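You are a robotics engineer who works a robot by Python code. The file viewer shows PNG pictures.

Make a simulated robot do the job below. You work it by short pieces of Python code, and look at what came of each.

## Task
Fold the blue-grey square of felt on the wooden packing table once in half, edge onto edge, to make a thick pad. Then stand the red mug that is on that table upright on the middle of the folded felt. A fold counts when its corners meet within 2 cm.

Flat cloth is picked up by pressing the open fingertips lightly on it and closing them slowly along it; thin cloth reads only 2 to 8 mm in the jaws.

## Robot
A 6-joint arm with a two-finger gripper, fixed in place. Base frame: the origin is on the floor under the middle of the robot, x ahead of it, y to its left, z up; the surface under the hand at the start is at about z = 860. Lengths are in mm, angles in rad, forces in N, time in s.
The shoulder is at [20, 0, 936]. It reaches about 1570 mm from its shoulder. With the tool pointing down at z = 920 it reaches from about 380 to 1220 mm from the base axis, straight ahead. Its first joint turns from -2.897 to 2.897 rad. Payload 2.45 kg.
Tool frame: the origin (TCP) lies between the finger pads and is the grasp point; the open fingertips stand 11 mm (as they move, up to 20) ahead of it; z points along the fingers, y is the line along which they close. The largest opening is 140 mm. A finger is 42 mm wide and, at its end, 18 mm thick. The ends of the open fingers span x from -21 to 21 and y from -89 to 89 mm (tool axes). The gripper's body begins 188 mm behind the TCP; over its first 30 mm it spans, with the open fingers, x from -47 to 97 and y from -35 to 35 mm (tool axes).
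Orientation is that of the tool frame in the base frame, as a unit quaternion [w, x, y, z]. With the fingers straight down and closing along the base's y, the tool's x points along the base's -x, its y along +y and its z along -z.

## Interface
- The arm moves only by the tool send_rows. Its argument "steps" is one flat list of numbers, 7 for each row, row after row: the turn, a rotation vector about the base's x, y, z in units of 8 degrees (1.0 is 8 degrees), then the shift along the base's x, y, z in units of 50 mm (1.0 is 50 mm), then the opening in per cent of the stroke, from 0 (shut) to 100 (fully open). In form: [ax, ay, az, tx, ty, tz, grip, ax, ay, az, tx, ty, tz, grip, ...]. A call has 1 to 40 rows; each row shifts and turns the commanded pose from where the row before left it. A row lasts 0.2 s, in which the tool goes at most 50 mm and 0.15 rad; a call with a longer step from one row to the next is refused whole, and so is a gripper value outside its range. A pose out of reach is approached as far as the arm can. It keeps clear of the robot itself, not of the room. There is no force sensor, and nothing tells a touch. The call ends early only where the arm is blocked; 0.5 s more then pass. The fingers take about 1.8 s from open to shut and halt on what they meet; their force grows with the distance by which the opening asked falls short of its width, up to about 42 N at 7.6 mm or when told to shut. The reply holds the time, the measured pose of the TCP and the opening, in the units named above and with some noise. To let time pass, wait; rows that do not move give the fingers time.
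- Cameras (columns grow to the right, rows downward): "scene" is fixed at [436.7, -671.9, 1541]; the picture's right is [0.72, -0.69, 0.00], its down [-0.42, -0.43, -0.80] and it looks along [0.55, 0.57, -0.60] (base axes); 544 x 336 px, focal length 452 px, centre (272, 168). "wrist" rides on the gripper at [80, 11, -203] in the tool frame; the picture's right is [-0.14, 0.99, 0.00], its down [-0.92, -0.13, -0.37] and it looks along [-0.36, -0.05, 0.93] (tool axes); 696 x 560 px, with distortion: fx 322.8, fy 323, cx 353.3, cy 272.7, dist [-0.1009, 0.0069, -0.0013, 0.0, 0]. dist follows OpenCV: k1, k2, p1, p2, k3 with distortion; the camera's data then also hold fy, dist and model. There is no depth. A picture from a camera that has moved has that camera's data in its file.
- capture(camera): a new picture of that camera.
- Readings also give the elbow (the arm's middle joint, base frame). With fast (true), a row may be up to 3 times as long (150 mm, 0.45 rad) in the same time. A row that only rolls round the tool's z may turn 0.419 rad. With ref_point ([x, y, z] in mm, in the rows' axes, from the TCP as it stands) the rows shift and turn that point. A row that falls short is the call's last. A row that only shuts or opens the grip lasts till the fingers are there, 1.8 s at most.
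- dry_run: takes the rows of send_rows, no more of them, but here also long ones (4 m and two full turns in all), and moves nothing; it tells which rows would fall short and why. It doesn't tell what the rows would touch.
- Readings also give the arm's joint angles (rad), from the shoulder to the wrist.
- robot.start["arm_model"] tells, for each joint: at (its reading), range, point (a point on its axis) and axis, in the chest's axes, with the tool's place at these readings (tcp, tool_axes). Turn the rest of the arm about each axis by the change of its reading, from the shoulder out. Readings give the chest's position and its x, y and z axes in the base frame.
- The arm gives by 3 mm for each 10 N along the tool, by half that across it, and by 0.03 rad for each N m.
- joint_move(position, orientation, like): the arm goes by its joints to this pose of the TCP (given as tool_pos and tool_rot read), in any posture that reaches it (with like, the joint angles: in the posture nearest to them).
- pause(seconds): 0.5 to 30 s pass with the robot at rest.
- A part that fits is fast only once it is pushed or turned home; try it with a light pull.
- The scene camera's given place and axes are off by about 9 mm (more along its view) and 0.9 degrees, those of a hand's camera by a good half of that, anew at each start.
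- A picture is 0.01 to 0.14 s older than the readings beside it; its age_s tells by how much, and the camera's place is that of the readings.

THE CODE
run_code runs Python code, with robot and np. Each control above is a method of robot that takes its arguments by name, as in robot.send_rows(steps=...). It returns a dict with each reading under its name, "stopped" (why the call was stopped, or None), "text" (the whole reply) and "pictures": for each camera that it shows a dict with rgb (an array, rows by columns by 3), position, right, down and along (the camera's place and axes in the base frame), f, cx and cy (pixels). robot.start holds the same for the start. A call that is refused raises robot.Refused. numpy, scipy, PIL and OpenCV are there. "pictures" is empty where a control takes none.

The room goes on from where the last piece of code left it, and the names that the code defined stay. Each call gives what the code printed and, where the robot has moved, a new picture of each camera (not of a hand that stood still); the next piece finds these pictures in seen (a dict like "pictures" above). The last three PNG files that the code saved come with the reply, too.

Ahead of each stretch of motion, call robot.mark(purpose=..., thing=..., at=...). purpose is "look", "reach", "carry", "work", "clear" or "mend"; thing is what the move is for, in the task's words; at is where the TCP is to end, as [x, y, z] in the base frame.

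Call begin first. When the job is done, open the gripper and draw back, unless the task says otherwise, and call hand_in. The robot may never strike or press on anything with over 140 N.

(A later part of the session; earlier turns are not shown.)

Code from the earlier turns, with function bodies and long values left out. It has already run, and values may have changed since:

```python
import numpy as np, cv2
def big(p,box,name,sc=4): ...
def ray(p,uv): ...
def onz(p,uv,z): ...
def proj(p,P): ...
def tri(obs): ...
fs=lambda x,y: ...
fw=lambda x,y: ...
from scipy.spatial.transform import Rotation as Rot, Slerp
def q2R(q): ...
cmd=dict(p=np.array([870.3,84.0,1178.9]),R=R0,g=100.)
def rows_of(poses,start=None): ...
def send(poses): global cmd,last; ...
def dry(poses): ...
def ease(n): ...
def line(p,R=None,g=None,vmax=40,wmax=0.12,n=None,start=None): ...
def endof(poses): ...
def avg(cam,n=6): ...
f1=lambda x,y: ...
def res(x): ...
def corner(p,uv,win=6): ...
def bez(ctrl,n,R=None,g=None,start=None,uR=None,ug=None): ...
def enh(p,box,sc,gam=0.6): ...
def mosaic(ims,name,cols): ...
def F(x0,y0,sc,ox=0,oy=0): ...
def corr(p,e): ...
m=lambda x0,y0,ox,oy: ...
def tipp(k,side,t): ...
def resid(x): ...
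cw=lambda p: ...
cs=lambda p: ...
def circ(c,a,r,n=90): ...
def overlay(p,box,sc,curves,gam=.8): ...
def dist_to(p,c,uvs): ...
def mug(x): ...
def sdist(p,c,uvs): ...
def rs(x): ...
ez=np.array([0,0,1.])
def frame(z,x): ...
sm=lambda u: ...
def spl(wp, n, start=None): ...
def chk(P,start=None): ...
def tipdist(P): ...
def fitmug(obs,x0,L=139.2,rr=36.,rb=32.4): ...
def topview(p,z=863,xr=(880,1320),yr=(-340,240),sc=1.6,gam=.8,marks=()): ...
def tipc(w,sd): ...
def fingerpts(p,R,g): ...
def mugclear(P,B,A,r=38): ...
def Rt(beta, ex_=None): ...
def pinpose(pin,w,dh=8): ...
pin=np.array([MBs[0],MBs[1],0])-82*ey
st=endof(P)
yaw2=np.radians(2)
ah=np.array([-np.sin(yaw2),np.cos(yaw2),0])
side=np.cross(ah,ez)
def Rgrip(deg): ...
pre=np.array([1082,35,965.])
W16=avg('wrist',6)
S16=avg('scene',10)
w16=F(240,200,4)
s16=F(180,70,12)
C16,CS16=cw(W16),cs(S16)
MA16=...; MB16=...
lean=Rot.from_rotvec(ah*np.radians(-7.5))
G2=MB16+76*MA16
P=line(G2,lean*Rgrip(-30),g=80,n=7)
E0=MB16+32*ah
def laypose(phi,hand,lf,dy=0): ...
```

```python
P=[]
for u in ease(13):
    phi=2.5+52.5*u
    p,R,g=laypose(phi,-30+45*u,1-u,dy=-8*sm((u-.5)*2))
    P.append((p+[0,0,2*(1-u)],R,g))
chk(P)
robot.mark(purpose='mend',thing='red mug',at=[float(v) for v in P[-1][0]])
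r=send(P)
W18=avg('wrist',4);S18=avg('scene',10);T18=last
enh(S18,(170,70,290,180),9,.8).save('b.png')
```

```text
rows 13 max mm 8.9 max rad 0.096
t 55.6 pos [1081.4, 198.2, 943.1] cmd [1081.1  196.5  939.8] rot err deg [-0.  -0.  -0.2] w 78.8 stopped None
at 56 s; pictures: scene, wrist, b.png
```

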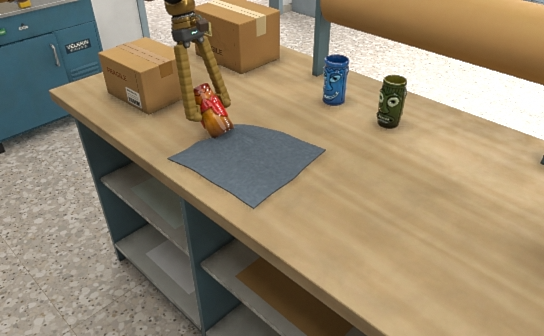

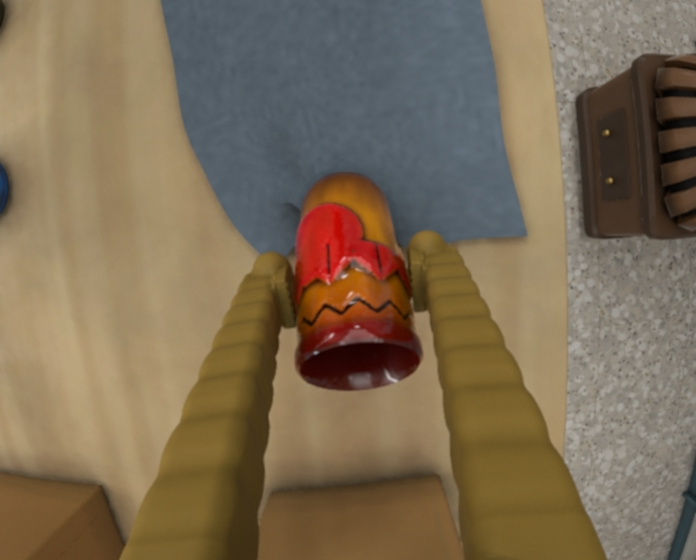

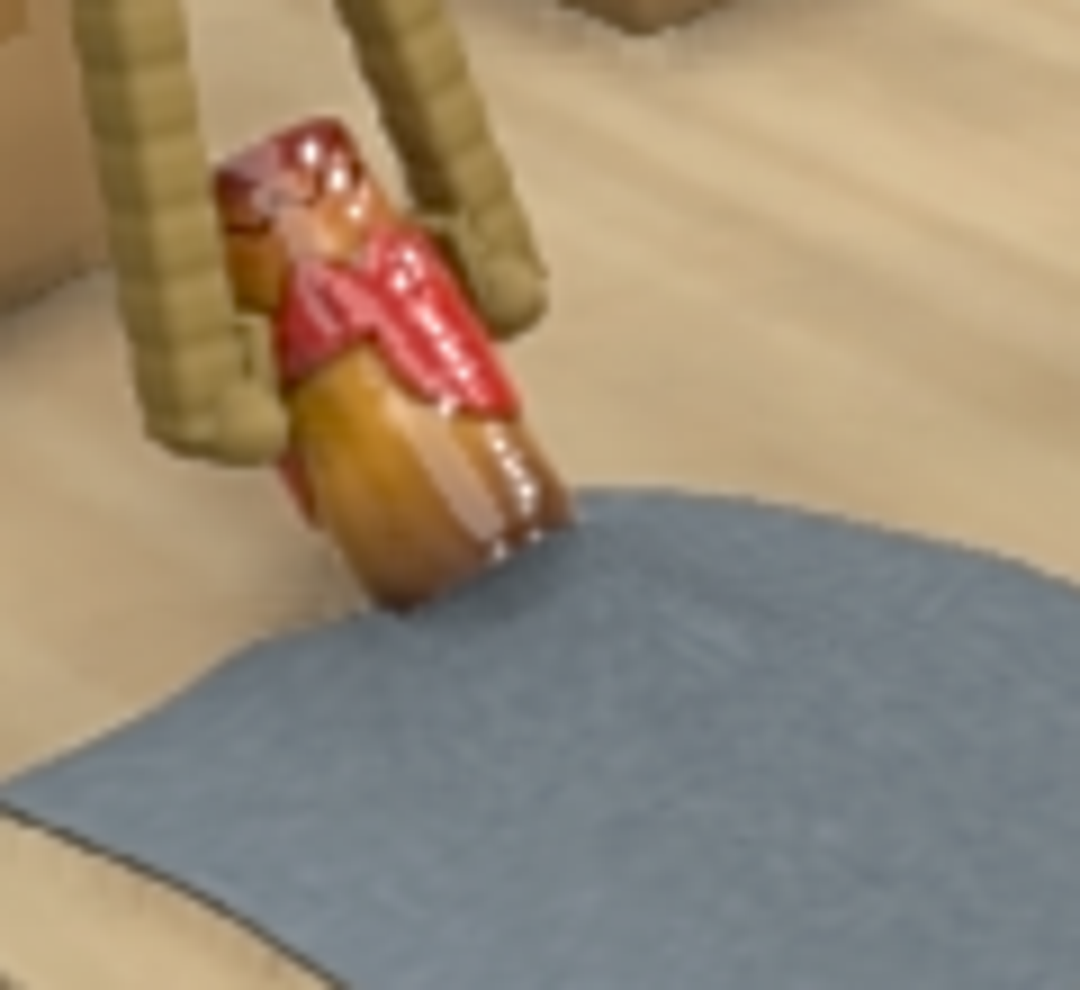

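```python
P=[]
for u in ease(9):
    p,R,g=laypose(55+35*u,15+25*u,0,dy=-8-20*u)
    P.append((p+[0,0,-3*u],R,g))
chk(P)
robot.mark(purpose='mend',thing='red mug',at=[float(v) for v in P[-1][0]])
r=send(P)
W19=avg('wrist',6);S19=avg('scene',12);T19=last
enh(S19,(170,70,290,180),9,.8).save('b.png')
enh(W19,(230,140,470,420),4,.7).save('a.png')
```

```text
rows 9 max mm 7.5 max rad 0.076
t 57.8 pos [1081.9, 207.5, 899.9] cmd [1080.7  208.6  899. ] rot err deg [-0.5  0.  -0.2] w 78.8 stopped None
at 58 s; pictures: scene, wrist, b.png, a.png
```

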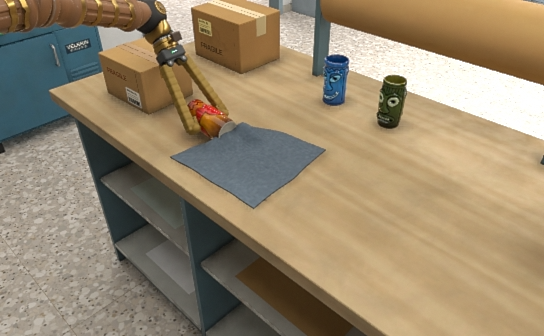

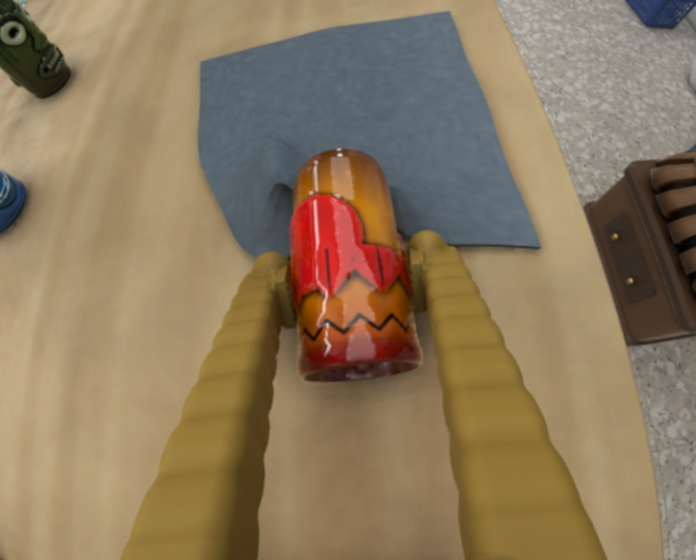

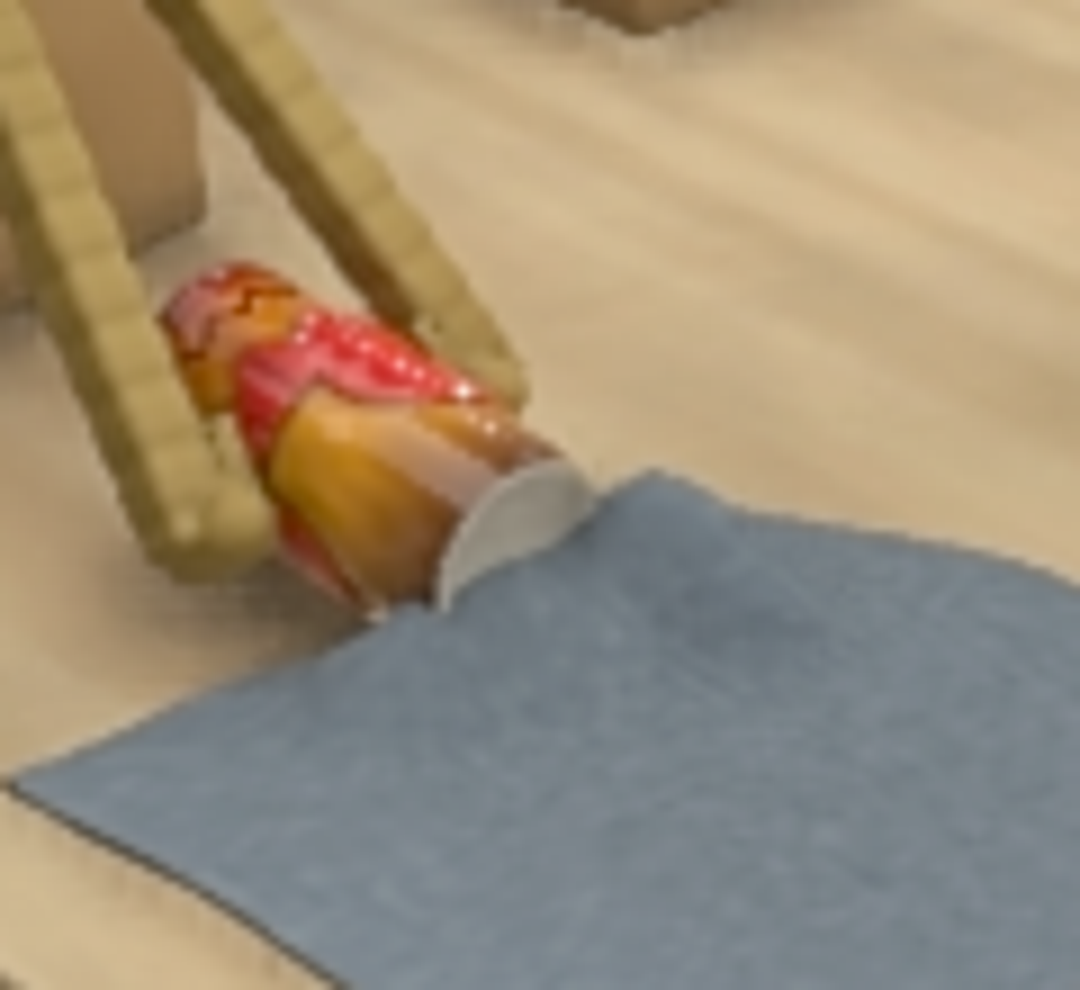

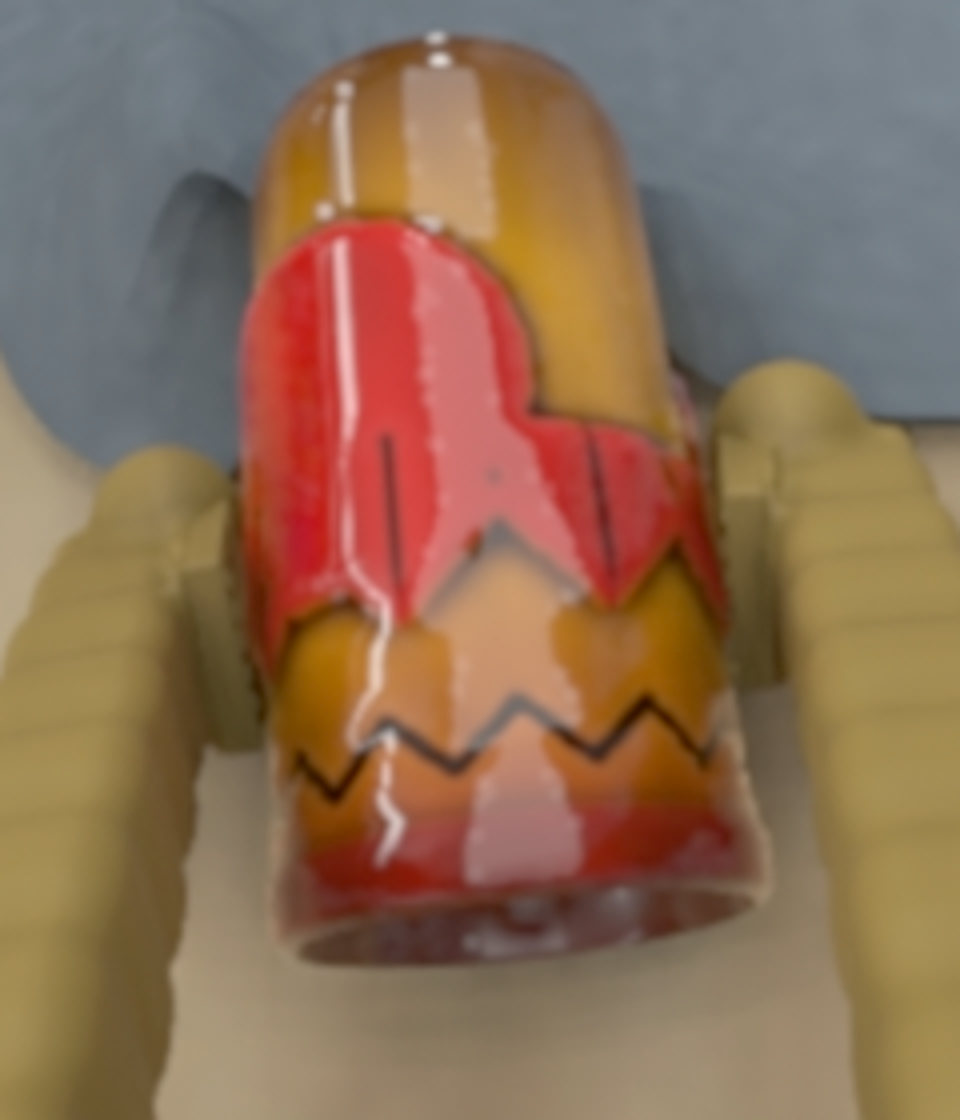

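```python
w19=F(230,140,4);s19=F(170,70,9)
C19,CS19=cw(W19),cs(S19)
MB19,MA19=fitmug([(C19,'in',[w19(*v) for v in [(298,950),(400,912),(520,895),(640,885),(750,895)]],1),
 (C19,'rim',[w19(*v) for v in [(280,945),(340,965),(450,966),(580,955),(700,927),(770,890)]],1),
 (C19,'base',[w19(*v) for v in [(300,95),(360,52),(440,35),(530,50),(590,95)]],1),
 (CS19,'base',[s19(*v) for v in [(440,600),(455,535),(500,482),(555,458),(595,495)]],2),
 (CS19,'rim',[s19(*v) for v in [(160,312),(195,278),(240,260)]],2)],np.r_[1084,130,898,-.03,1,.05])
print(MB19+139*MA19)
ey=ah.copy();ex=side.copy();print(ex,ey)
pin=MB19-62*ey;pin[2]=895
pp=pinpose(pin,40,dh=42)
mid=lambda u:Slerp([0,1],Rot.concatenate([cmd['R'],pp[1]]))(u)
P=spl([(0.2,cmd['p']+[0,12,62],mid(0.04),74),(0.5,np.array([1083,160,985.]),mid(0.5),45),(0.85,pp[0]+[0,-12,22],mid(0.98),pp[2]),(1,pp[0],pp[1],pp[2])],32,start=dict(cmd,g=74))
chk(P);print(mugclear([(P[i][0],P[i][1],P[max(i-3,0)][2]) for i in range(len(P))],MB19,MA19));dry(P)
```

```text
base [1084.6  129.2  894.4] axis [-0.05, 0.993, 0.103] elev 5.9 rin 32.5 [-0.   0.2  0.8  0.2 -0.  -0.3 -1.4 -0.2  0.7  1.8  1.  -0.9 -1.3  0.2
  0.7  0.9  1.  -1.4 -0.2 -0.1  1.2  1.6 -1.8 -1.   0.4  0.5]
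[1077.7  267.3  908.6]
[ 1.  0. -0.] [-0.  1.  0.]
rows 32 max mm 13.8 max rad 0.123
[  9.7  12.   12.8  15.6  20.3  24.8  27.3  29.6  31.9  33.9  35.3  35.8
  34.2  32.   29.6  26.9  23.9  20.3  16.3  12.    7.6   3.2  -1.   -5.1
  -8.9 -11.  -11.  -11.  -11.  -11.  -11.  -11. ]
every row is in reach
at 58 s; pictures: scene, wrist
```

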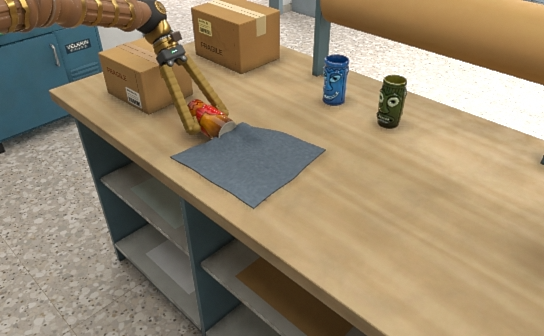

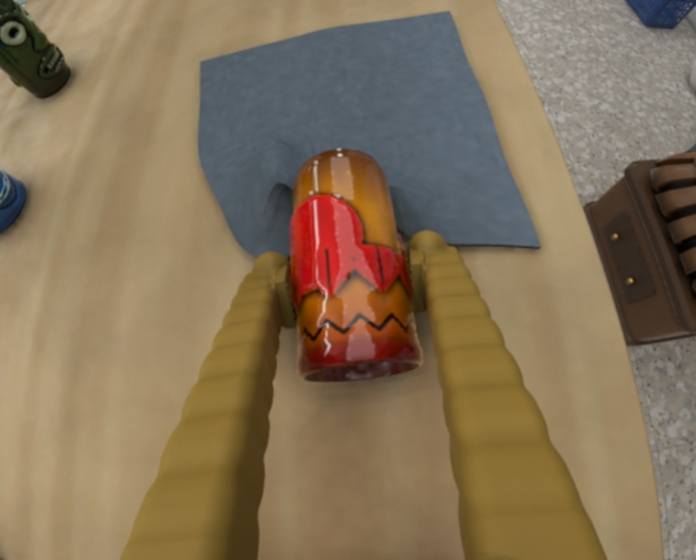

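```python
def mugclear(P,B,A,r=38):
    out=[]
    for p,R,g in P:
        T=fingerpts(p,R,g);h=(T-B)@A;rad=np.linalg.norm(T-B-h[:,None]*A,axis=1)
        out.append((np.hypot(np.maximum(rad-r,0),np.maximum(np.maximum(h-141,-h),0))-11).min())
    return np.array(out)
pin=MB19-70*ey;pin[2]=900
pp=pinpose(pin,40,dh=42)
P=[(cmd['p'],cmd['R'],74)]+spl([(0.2,cmd['p']+[0,12,62],mid(0.04),74),(0.5,np.array([1083,155,985.]),mid(0.5),45),(0.85,pp[0]+[0,-4,22],mid(0.98),pp[2]),(1,pp[0],pp[1],pp[2])],28,start=dict(cmd,g=74))
chk(P);cl=mugclear([(P[i][0],P[i][1],P[max(i-3,0)][2]) for i in range(len(P))],MB19,MA19);print(cl)
assert cl.min()>5
robot.mark(purpose='mend',thing='felt',at=[float(v) for v in pp[0]])
r=send(P)
W20=avg('wrist',6);S20=avg('scene',12);T20=last
enh(S20,(170,70,310,190),8,.8).save('b.png')
enh(W20,(260,150,560,400),4,.6).save('a.png')
```

```text
rows 29 max mm 15.4 max rad 0.14
[ 8.6 10.1 12.4 13.7 18.2 23.7 27.  29.7 32.3 34.8 36.5 35.7 33.5 30.7
 27.9 25.  23.7 26.  31.4 38.4 37.  34.8 33.6 32.5 30.1 25.4 20.3 16.3
 14.7]
t 64.9 pos [1086.7, 72.1, 929.4] cmd [1086.6   73.1  928.7] rot err deg [-0.   0.   0.1] w 40.4 stopped None
at 65 s; pictures: scene, wrist, b.png, a.png
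```

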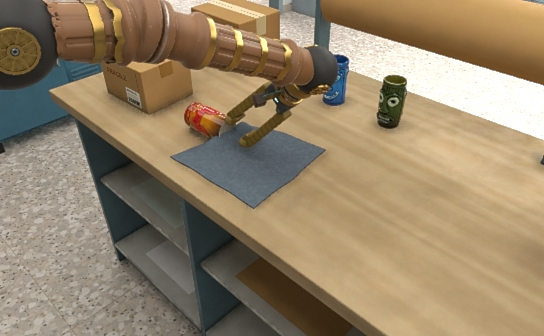

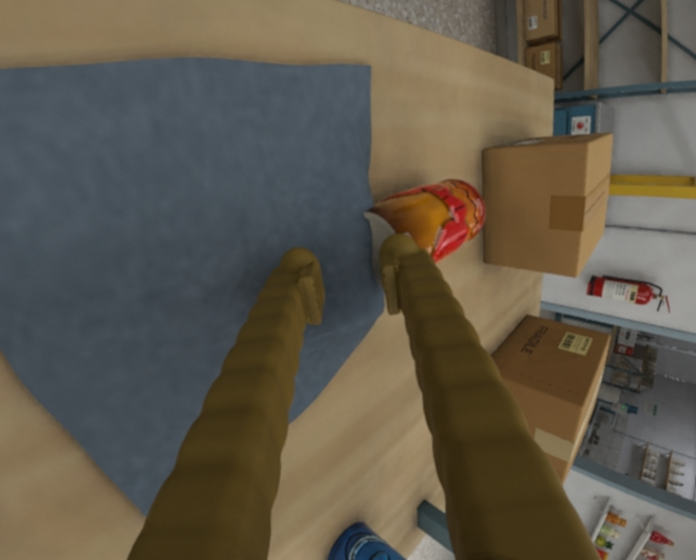

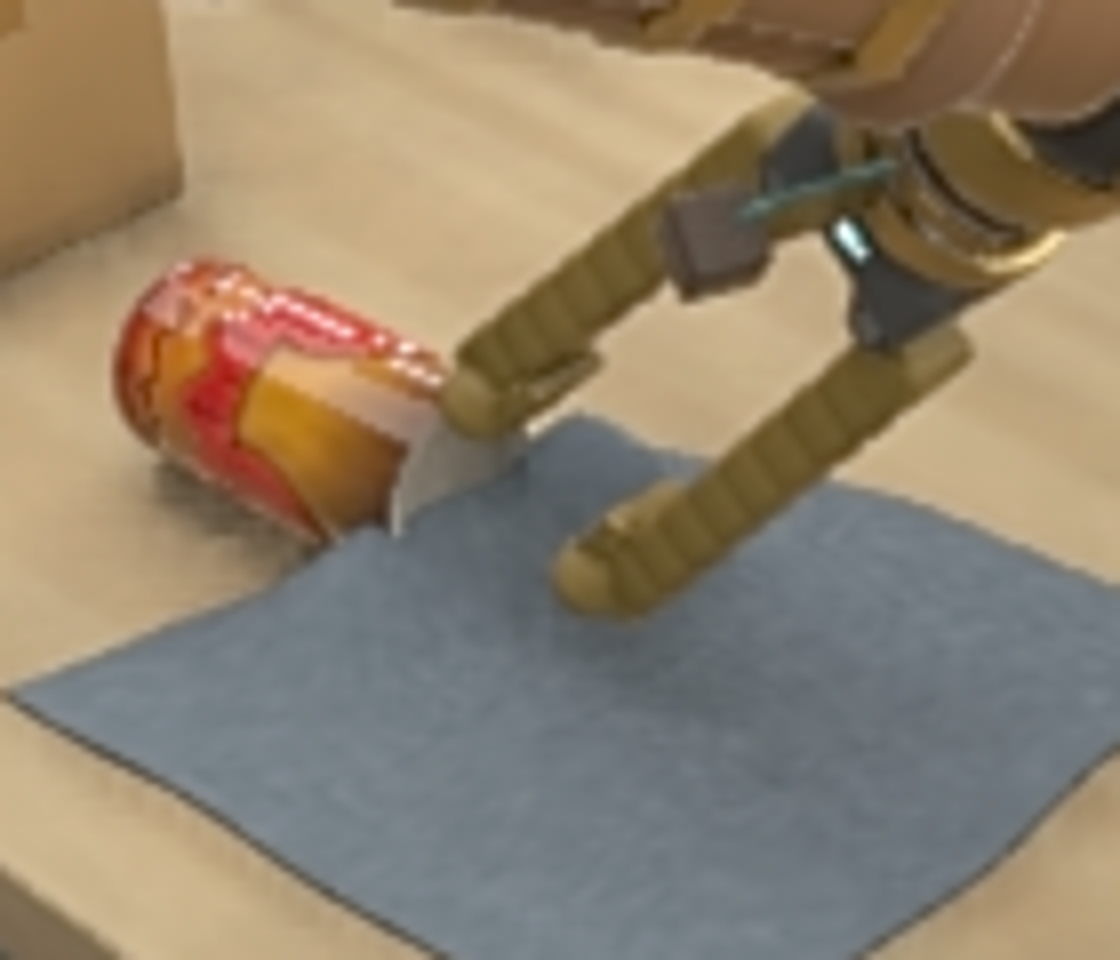

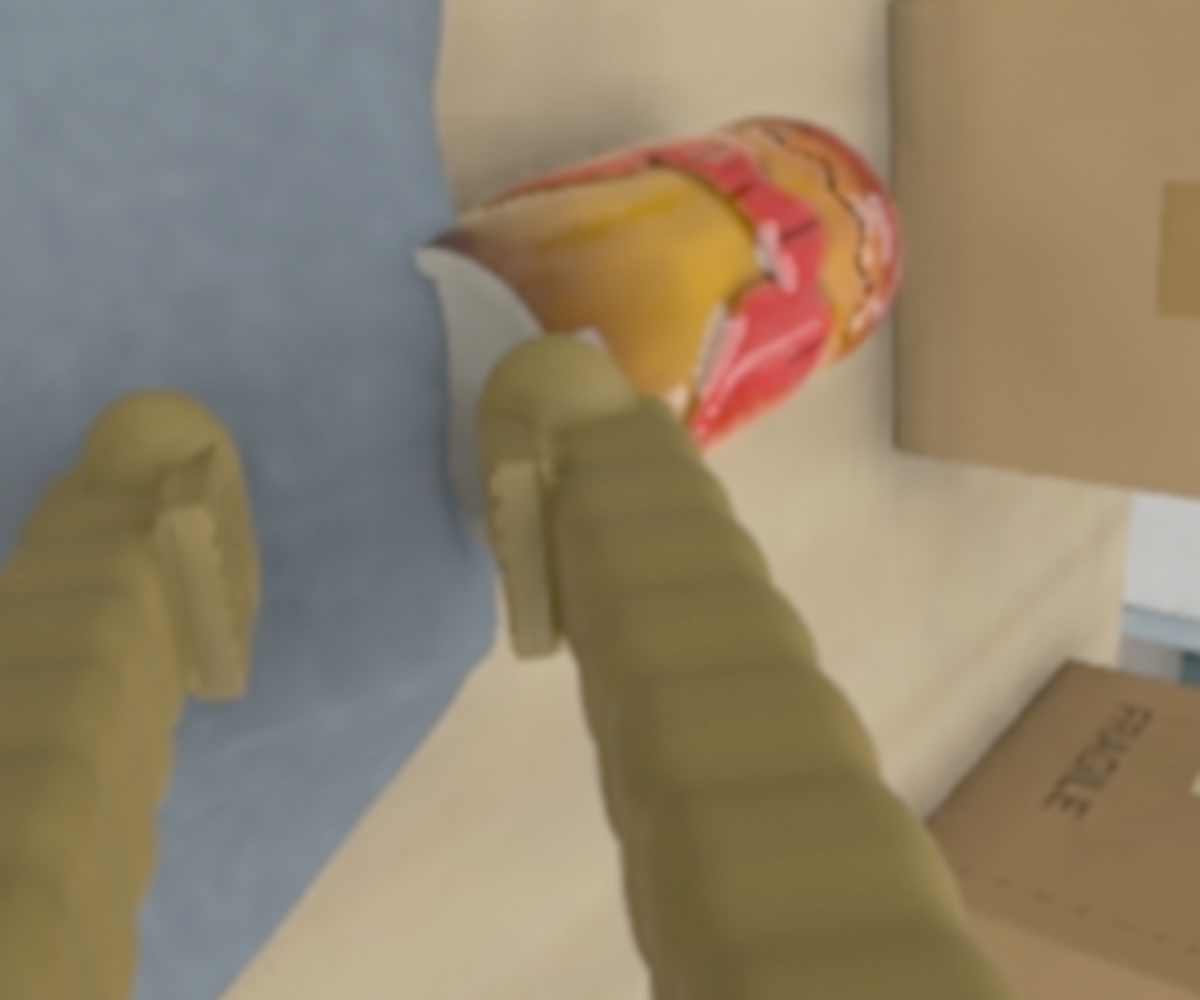

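```python
w20=F(260,150,4);s20=F(170,70,8)
C20,CS20=cw(W20),cs(S20)
MB20,MA20=fitmug([(C20,'rim',[w20(*v) for v in [(770,117),(830,135),(885,190),(901,250),(885,310),(840,360)]],1),
 (C20,'base',[w20(*v) for v in [(417,252),(450,250),(495,275),(538,325)]],1),
 (CS20,'base',[s20(*v) for v in [(391,530),(395,480),(420,432),(528,440)]],2),
 (CS20,'rim',[s20(*v) for v in [(112,375),(122,325),(155,280),(200,259),(125,420)]],2)],np.r_[1084,130,898,-.05,1,.0])
def onplane(p,uv,c,n):
    o,d=ray(p,uv);return o+d*((c-o)@n)/(d@n)
for v in [(420,265),(440,290),(448,400),(452,500)]: print('W',onplane(C20,w20(*v),MB20,MA20))
for v in [(402,530),(440,500),(490,478),(525,455)]: print('S',onplane(CS20,s20(*v),MB20,MA20))
print('rim',MB20+139*MA20)
```

```text
base [1087.1  129.3  897.4] axis [-0.046, 0.999, -0.013] elev -0.7 rin 31.5 [ 0.   0.3 -0.4  0.2  0.2 -0.7 -0.1 -0.5  0.7  0.  -0.6 -0.2  0.2  0.4
 -0.1 -0.1  0.4  0.4  0.  -0.9  0. ]
W [1058.   127.9  893.9]
W [1063.   128.2  898.5]
W [1086.7  129.2  896.8]
W [1110.   130.3  894.2]
S [1059.8  128.   894.2]
S [1077.5  128.8  897.5]
S [1100.4  129.9  895.4]
S [1117.1  130.6  896.8]
rim [1080.7  268.1  895.6]
at 65 s; pictures: none, as the robot has not moved
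```

```python
ey=np.array([MA20[0],MA20[1],0]);ey/=np.linalg.norm(ey);ex=np.cross(ey,ez)
pin=MB20-62*ey;pin[2]=869
pp=pinpose(pin,40,dh=42)
robot.mark(purpose='mend',thing='felt',at=[float(v) for v in pp[0]])
r=send(line(pp[0],pp[1],n=5))
W21=avg('wrist',4);S21=avg('scene',10);T21=last
enh(S21,(170,70,310,190),8,.8).save('b.png')
enh(W21,(260,150,560,400),4,.6).save('a.png')
```

```text
t 66.3 pos [1089.0, 79.7, 901.5] cmd [1089.3   81.2  897.7] rot err deg [-0.4  0.  -0. ] w 39.6 stopped None
at 66 s; pictures: scene, wrist, b.png, a.png
```

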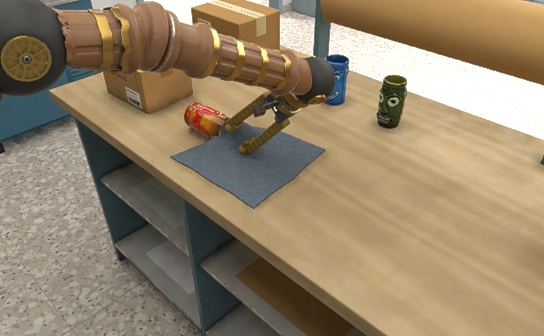

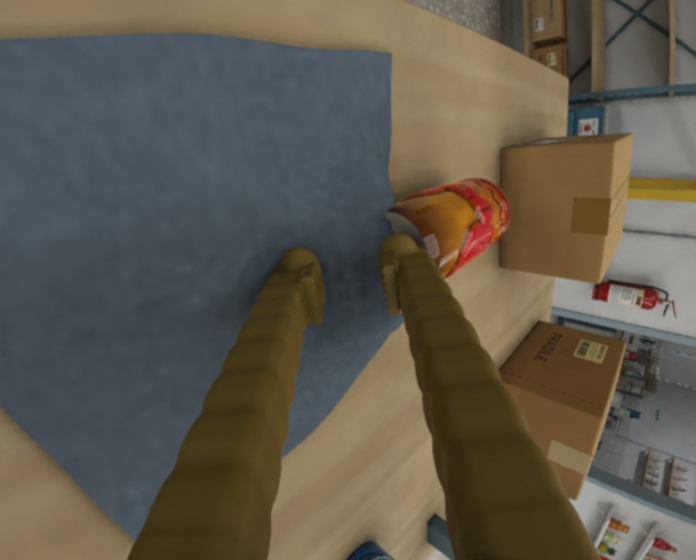

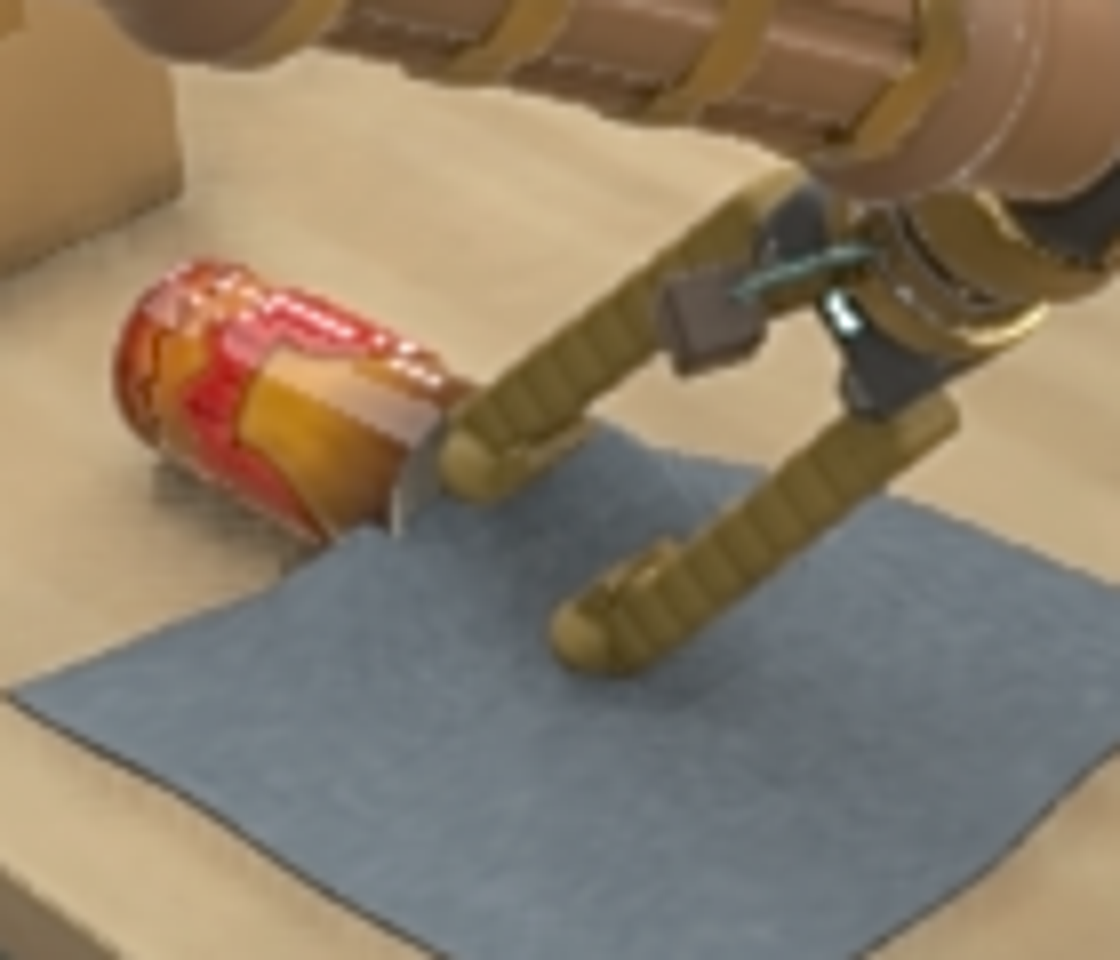

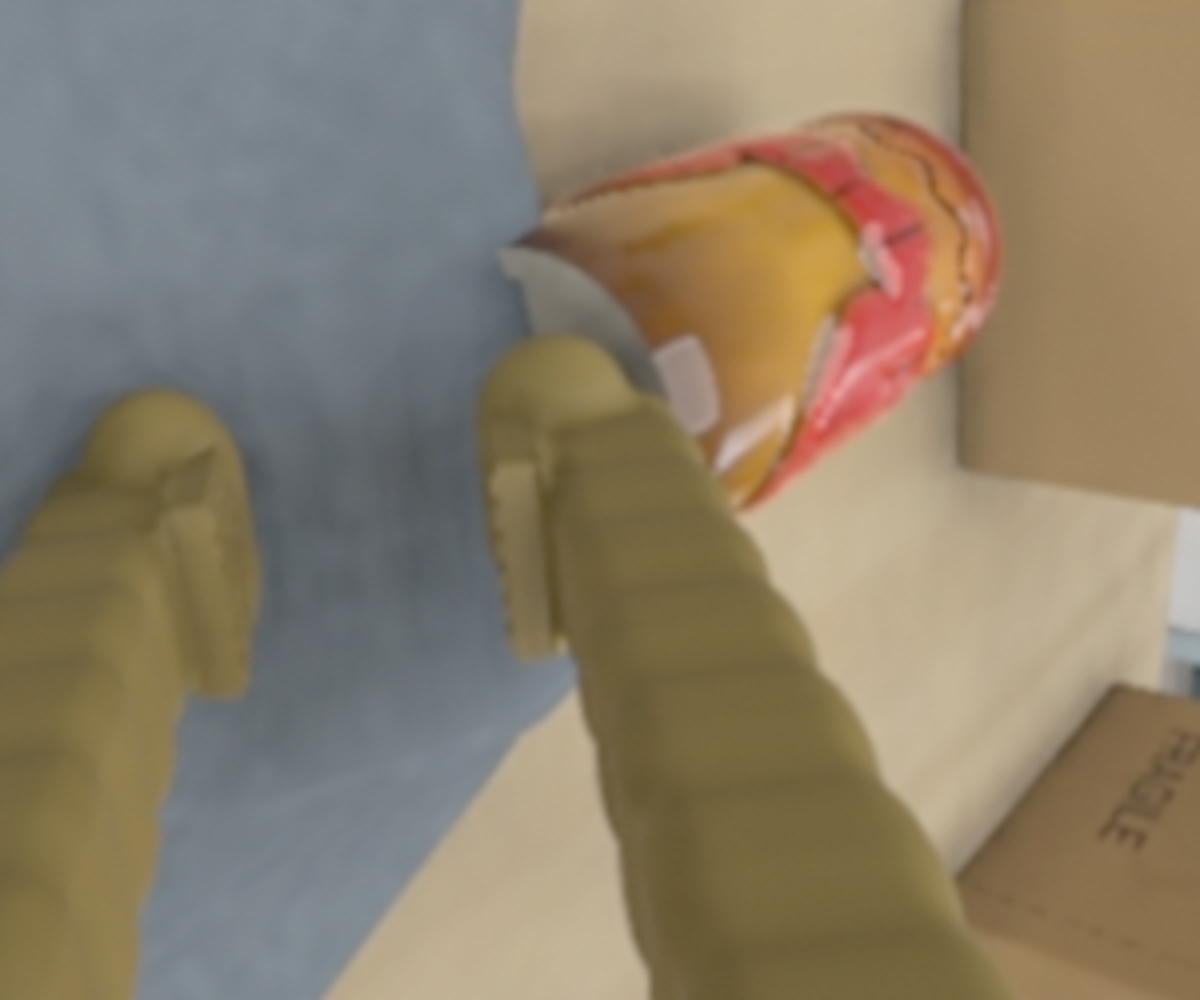

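```python
pin[2]=861
pp=pinpose(pin,40,dh=42)
P=line(pp[0],pp[1],n=2)+[pinpose(pin,w,dh=42) for w in np.arange(43.2,63,3.2)]
chk(P)
robot.mark(purpose='mend',thing='red mug',at=[float(v) for v in P[-1][0]])
r=send(P);print('w asked',P[-1][2]*1.4)
W22=avg('wrist',4);S22=avg('scene',10);T22=last
mosaic([enh(S21,(160,80,340,215),5,.8),enh(S22,(160,80,340,215),5,.8)],'b.png',1)
enh(W22,(260,150,560,400),4,.6).save('a.png')
```

```text
rows 9 max mm 4.0 max rad 0.048
t 68.4 pos [1088.8, 94.9, 901.8] cmd [1088.6   97.6  890.6] rot err deg [ 0.7  0.2 -0.2] w 59.6 stopped None
w asked 62.40000000000002
at 69 s; pictures: scene, wrist, b.png, a.png
```

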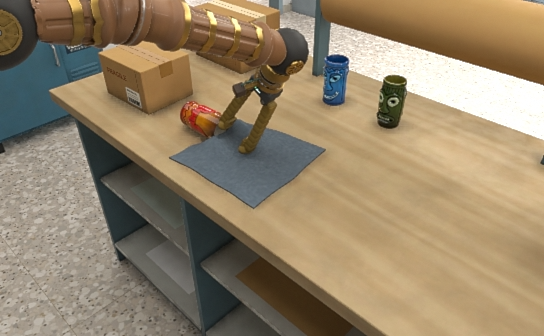

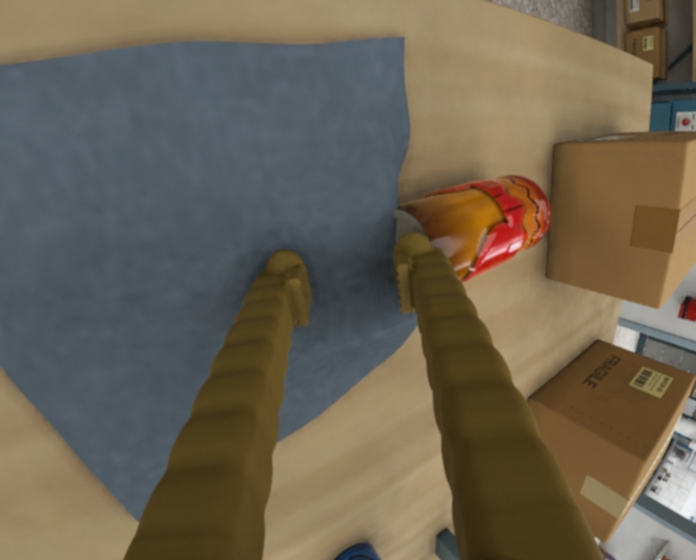

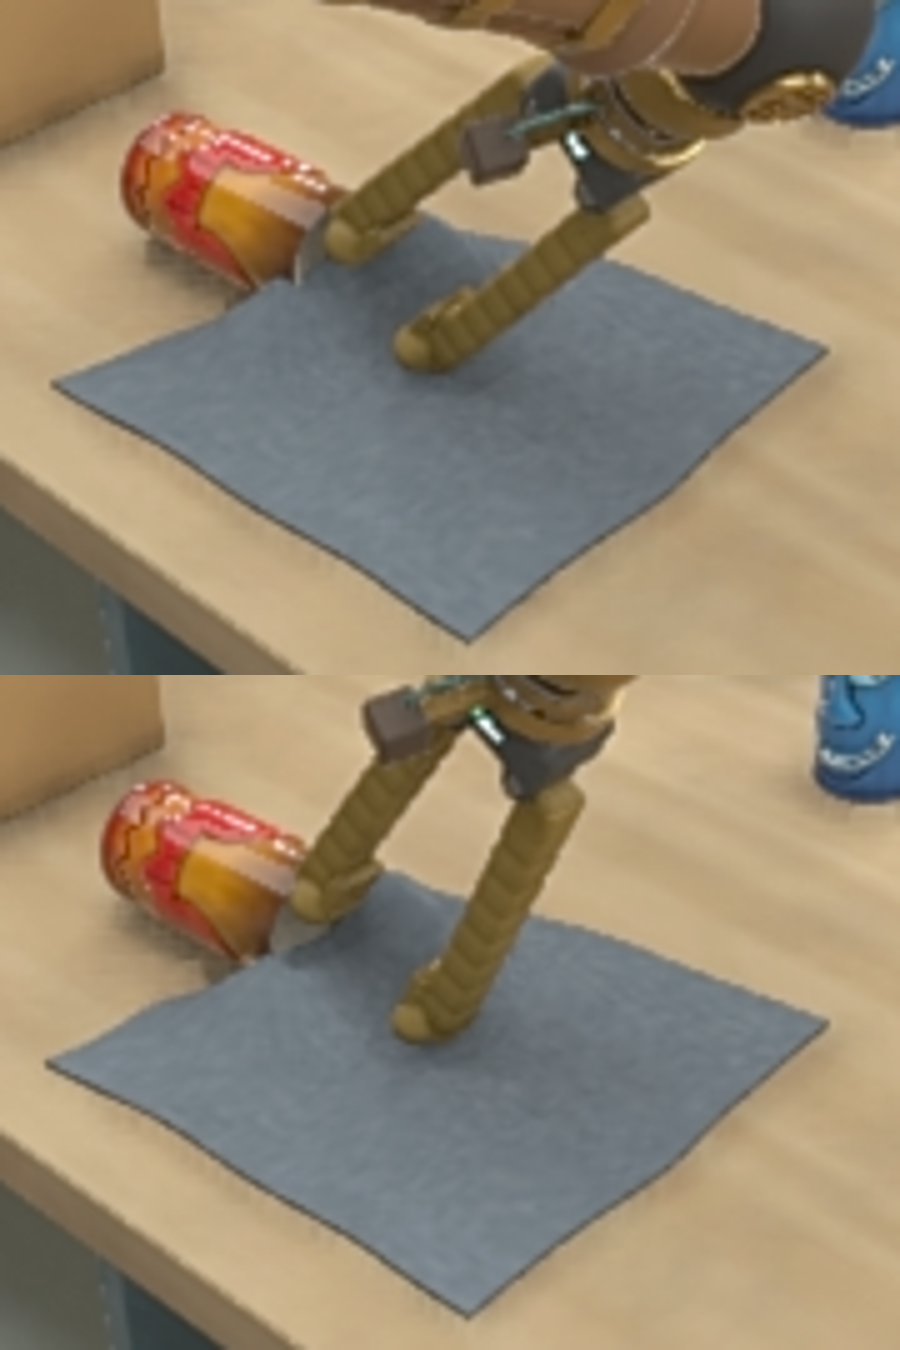

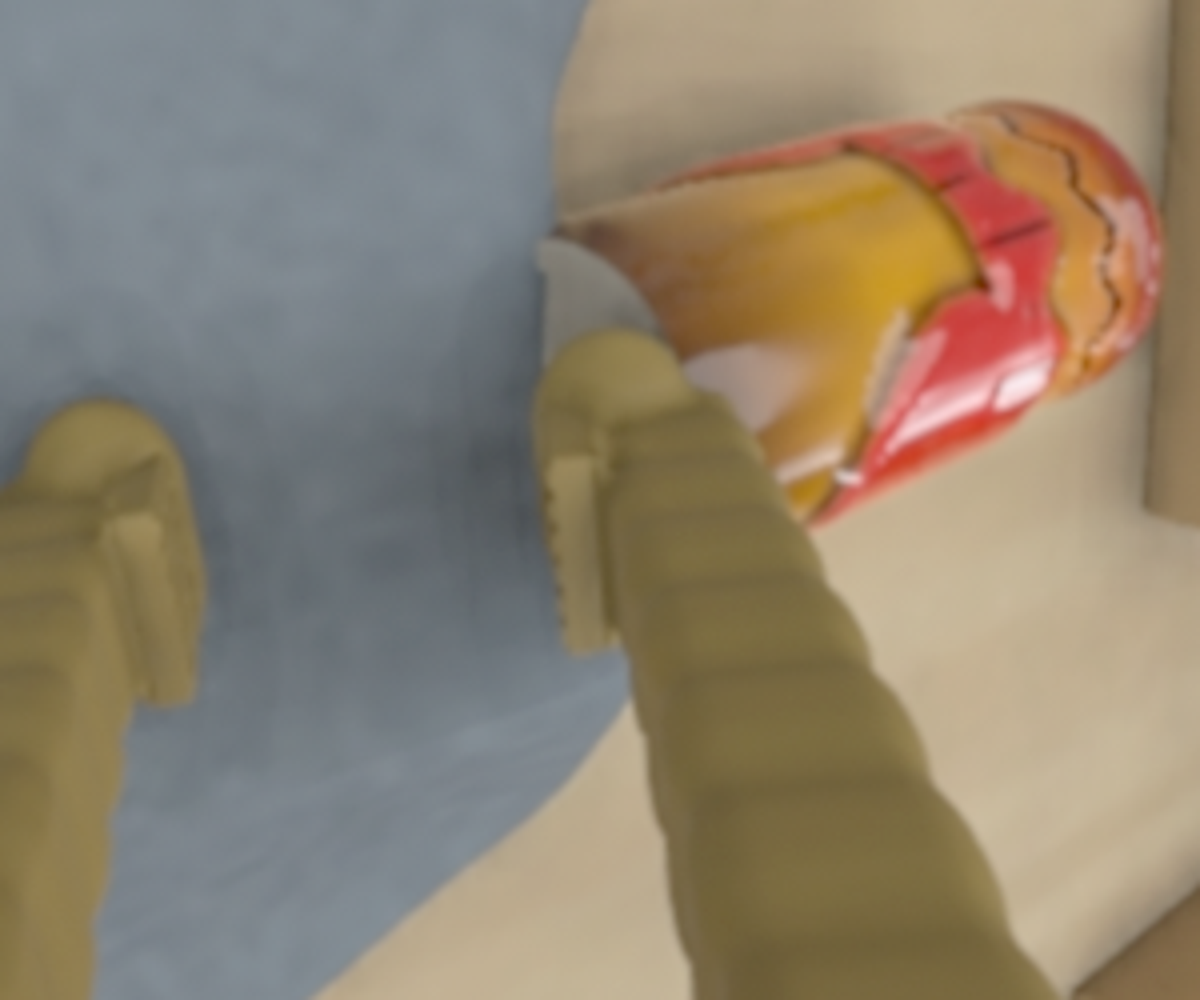

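```python
pin[2]=859
P=[pinpose(pin,w,dh=41) for w in np.arange(65.6,85,3.2)]
chk(P)
robot.mark(purpose='mend',thing='red mug',at=[float(v) for v in P[-1][0]])
r=send(P);print('w asked',P[-1][2]*1.4)
W23=avg('wrist',4);S23=avg('scene',10);T23=last
mosaic([enh(S22,(160,80,340,215),5,.8),enh(S23,(160,80,340,215),5,.8)],'b.png',1)
enh(W23,(260,150,560,400),4,.6).save('a.png')
```

```text
rows 7 max mm 3.5 max rad 0.035
t 70.2 pos [1090.7, 108.7, 901.3] cmd [1087.9  112.2  887.4] rot err deg [ 0.8 -0.1  0. ] w 79.5 stopped None
w asked 84.80000000000001
at 70 s; pictures: scene, wrist, b.png, a.png
```

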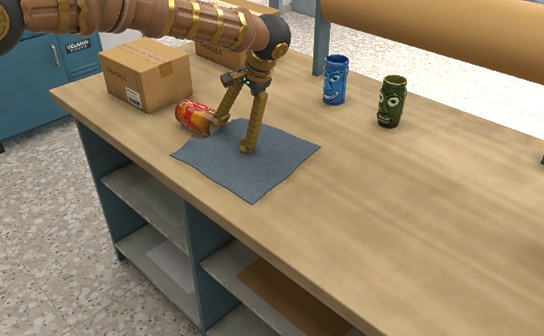

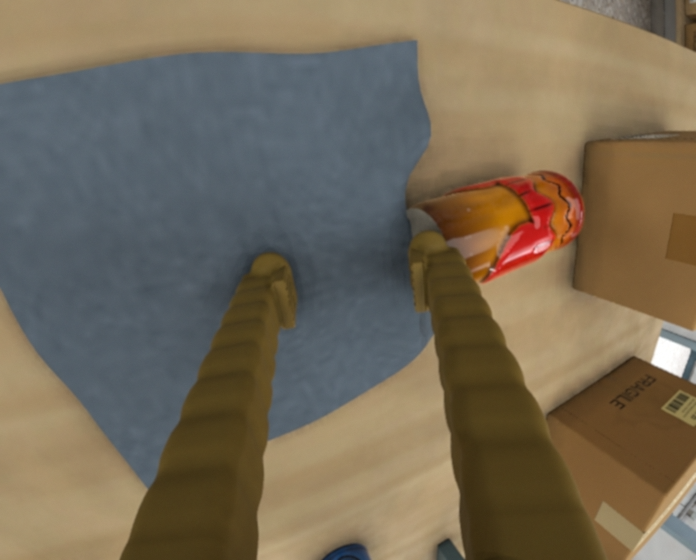

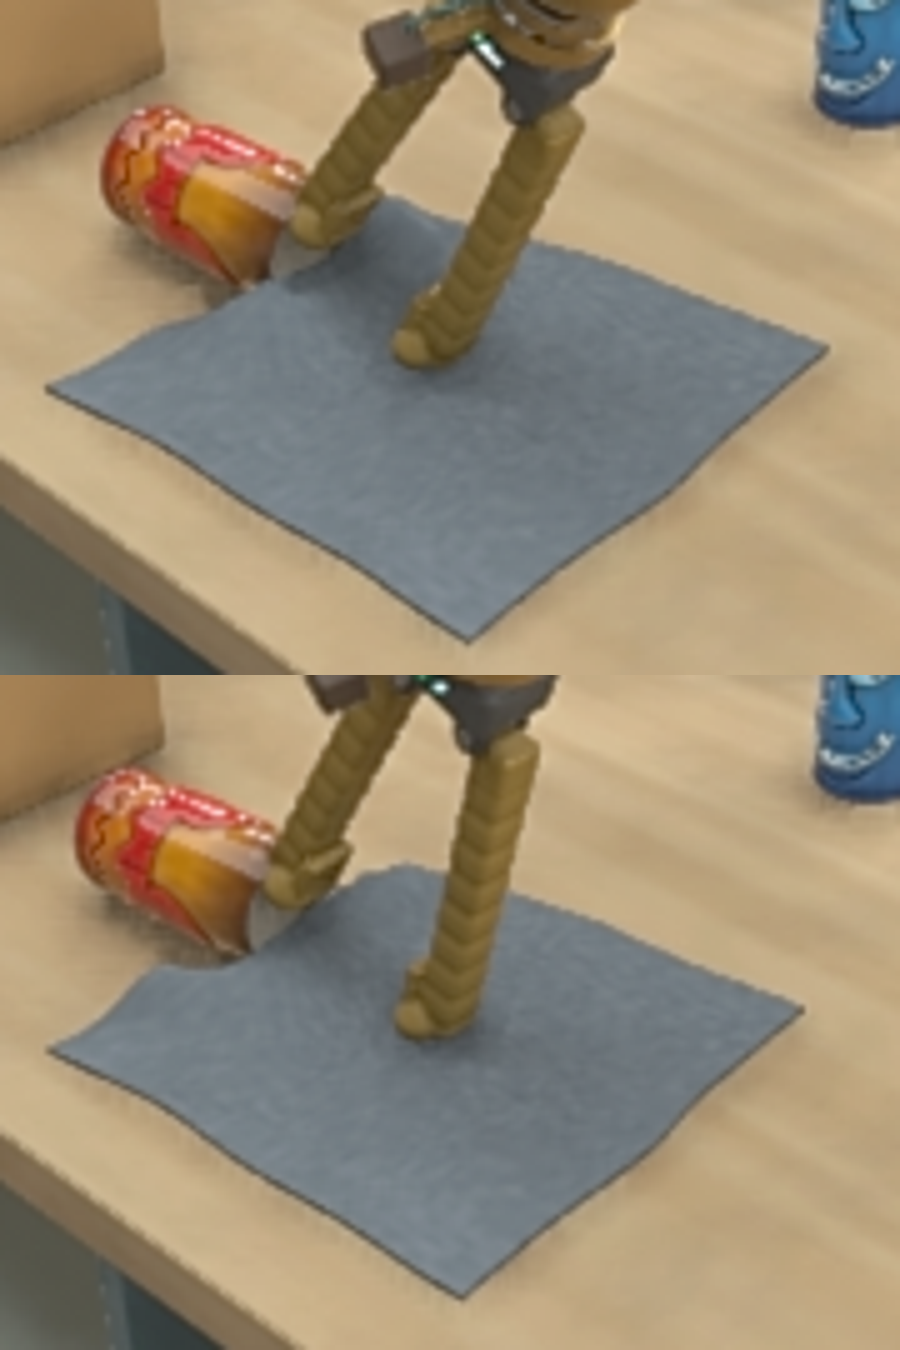

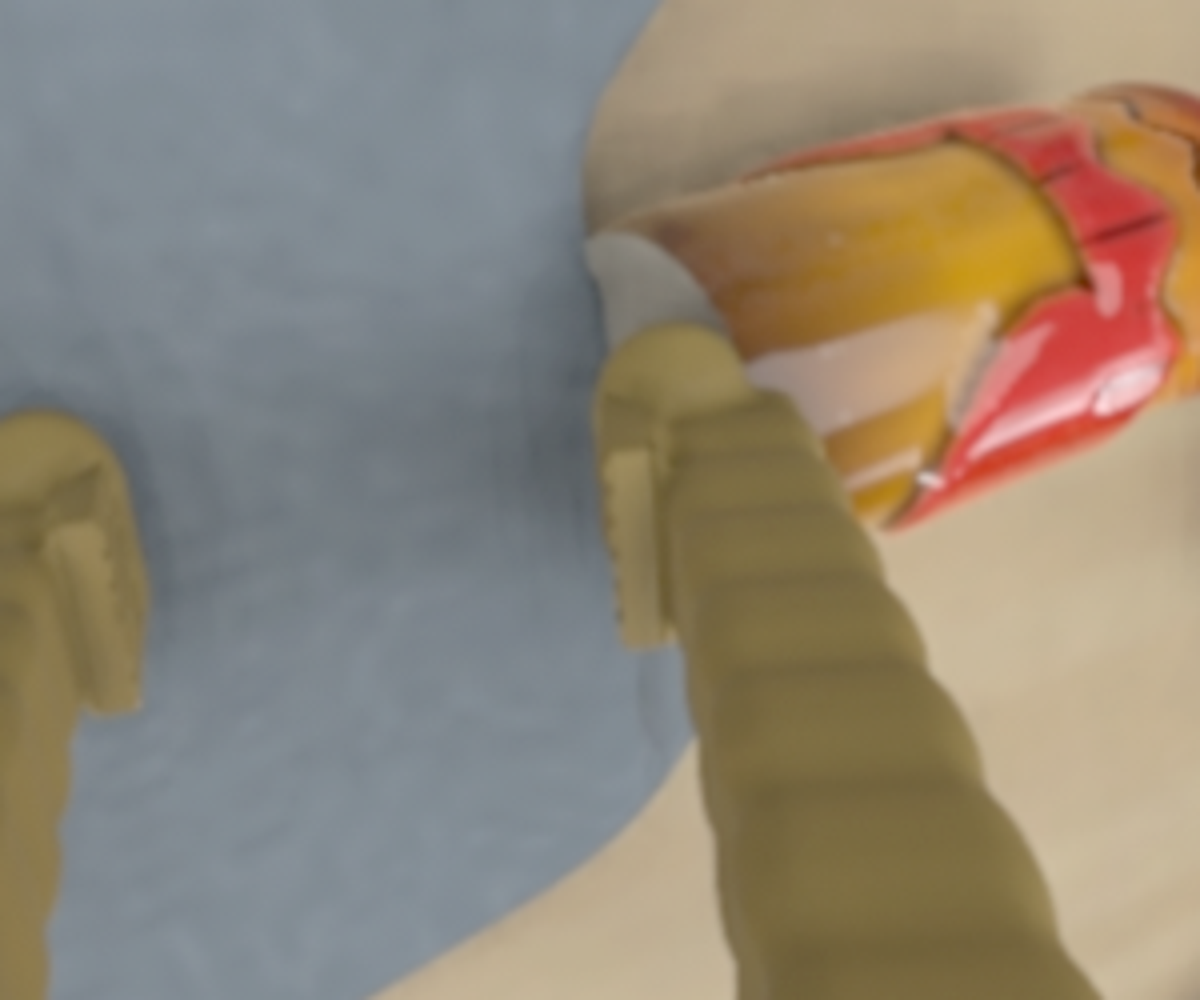

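```python
S23=avg('scene',16)
mosaic([topview(cw(W22),sc=1.4,yr=(-160,330),z=864),topview(cw(W23),sc=1.4,yr=(-160,330),z=864),topview(cs(S22),sc=1.4,yr=(-160,330),z=864),topview(cs(S23),sc=1.4,yr=(-160,330),z=864)],'a.png',2)
mosaic([enh(S20,(200,105,255,150),12,.8),enh(S22,(195,103,250,148),12,.8),enh(S23,(190,101,245,146),12,.8)],'b.png',2)
```

```text
at 70 s; pictures: a.png, b.png
```

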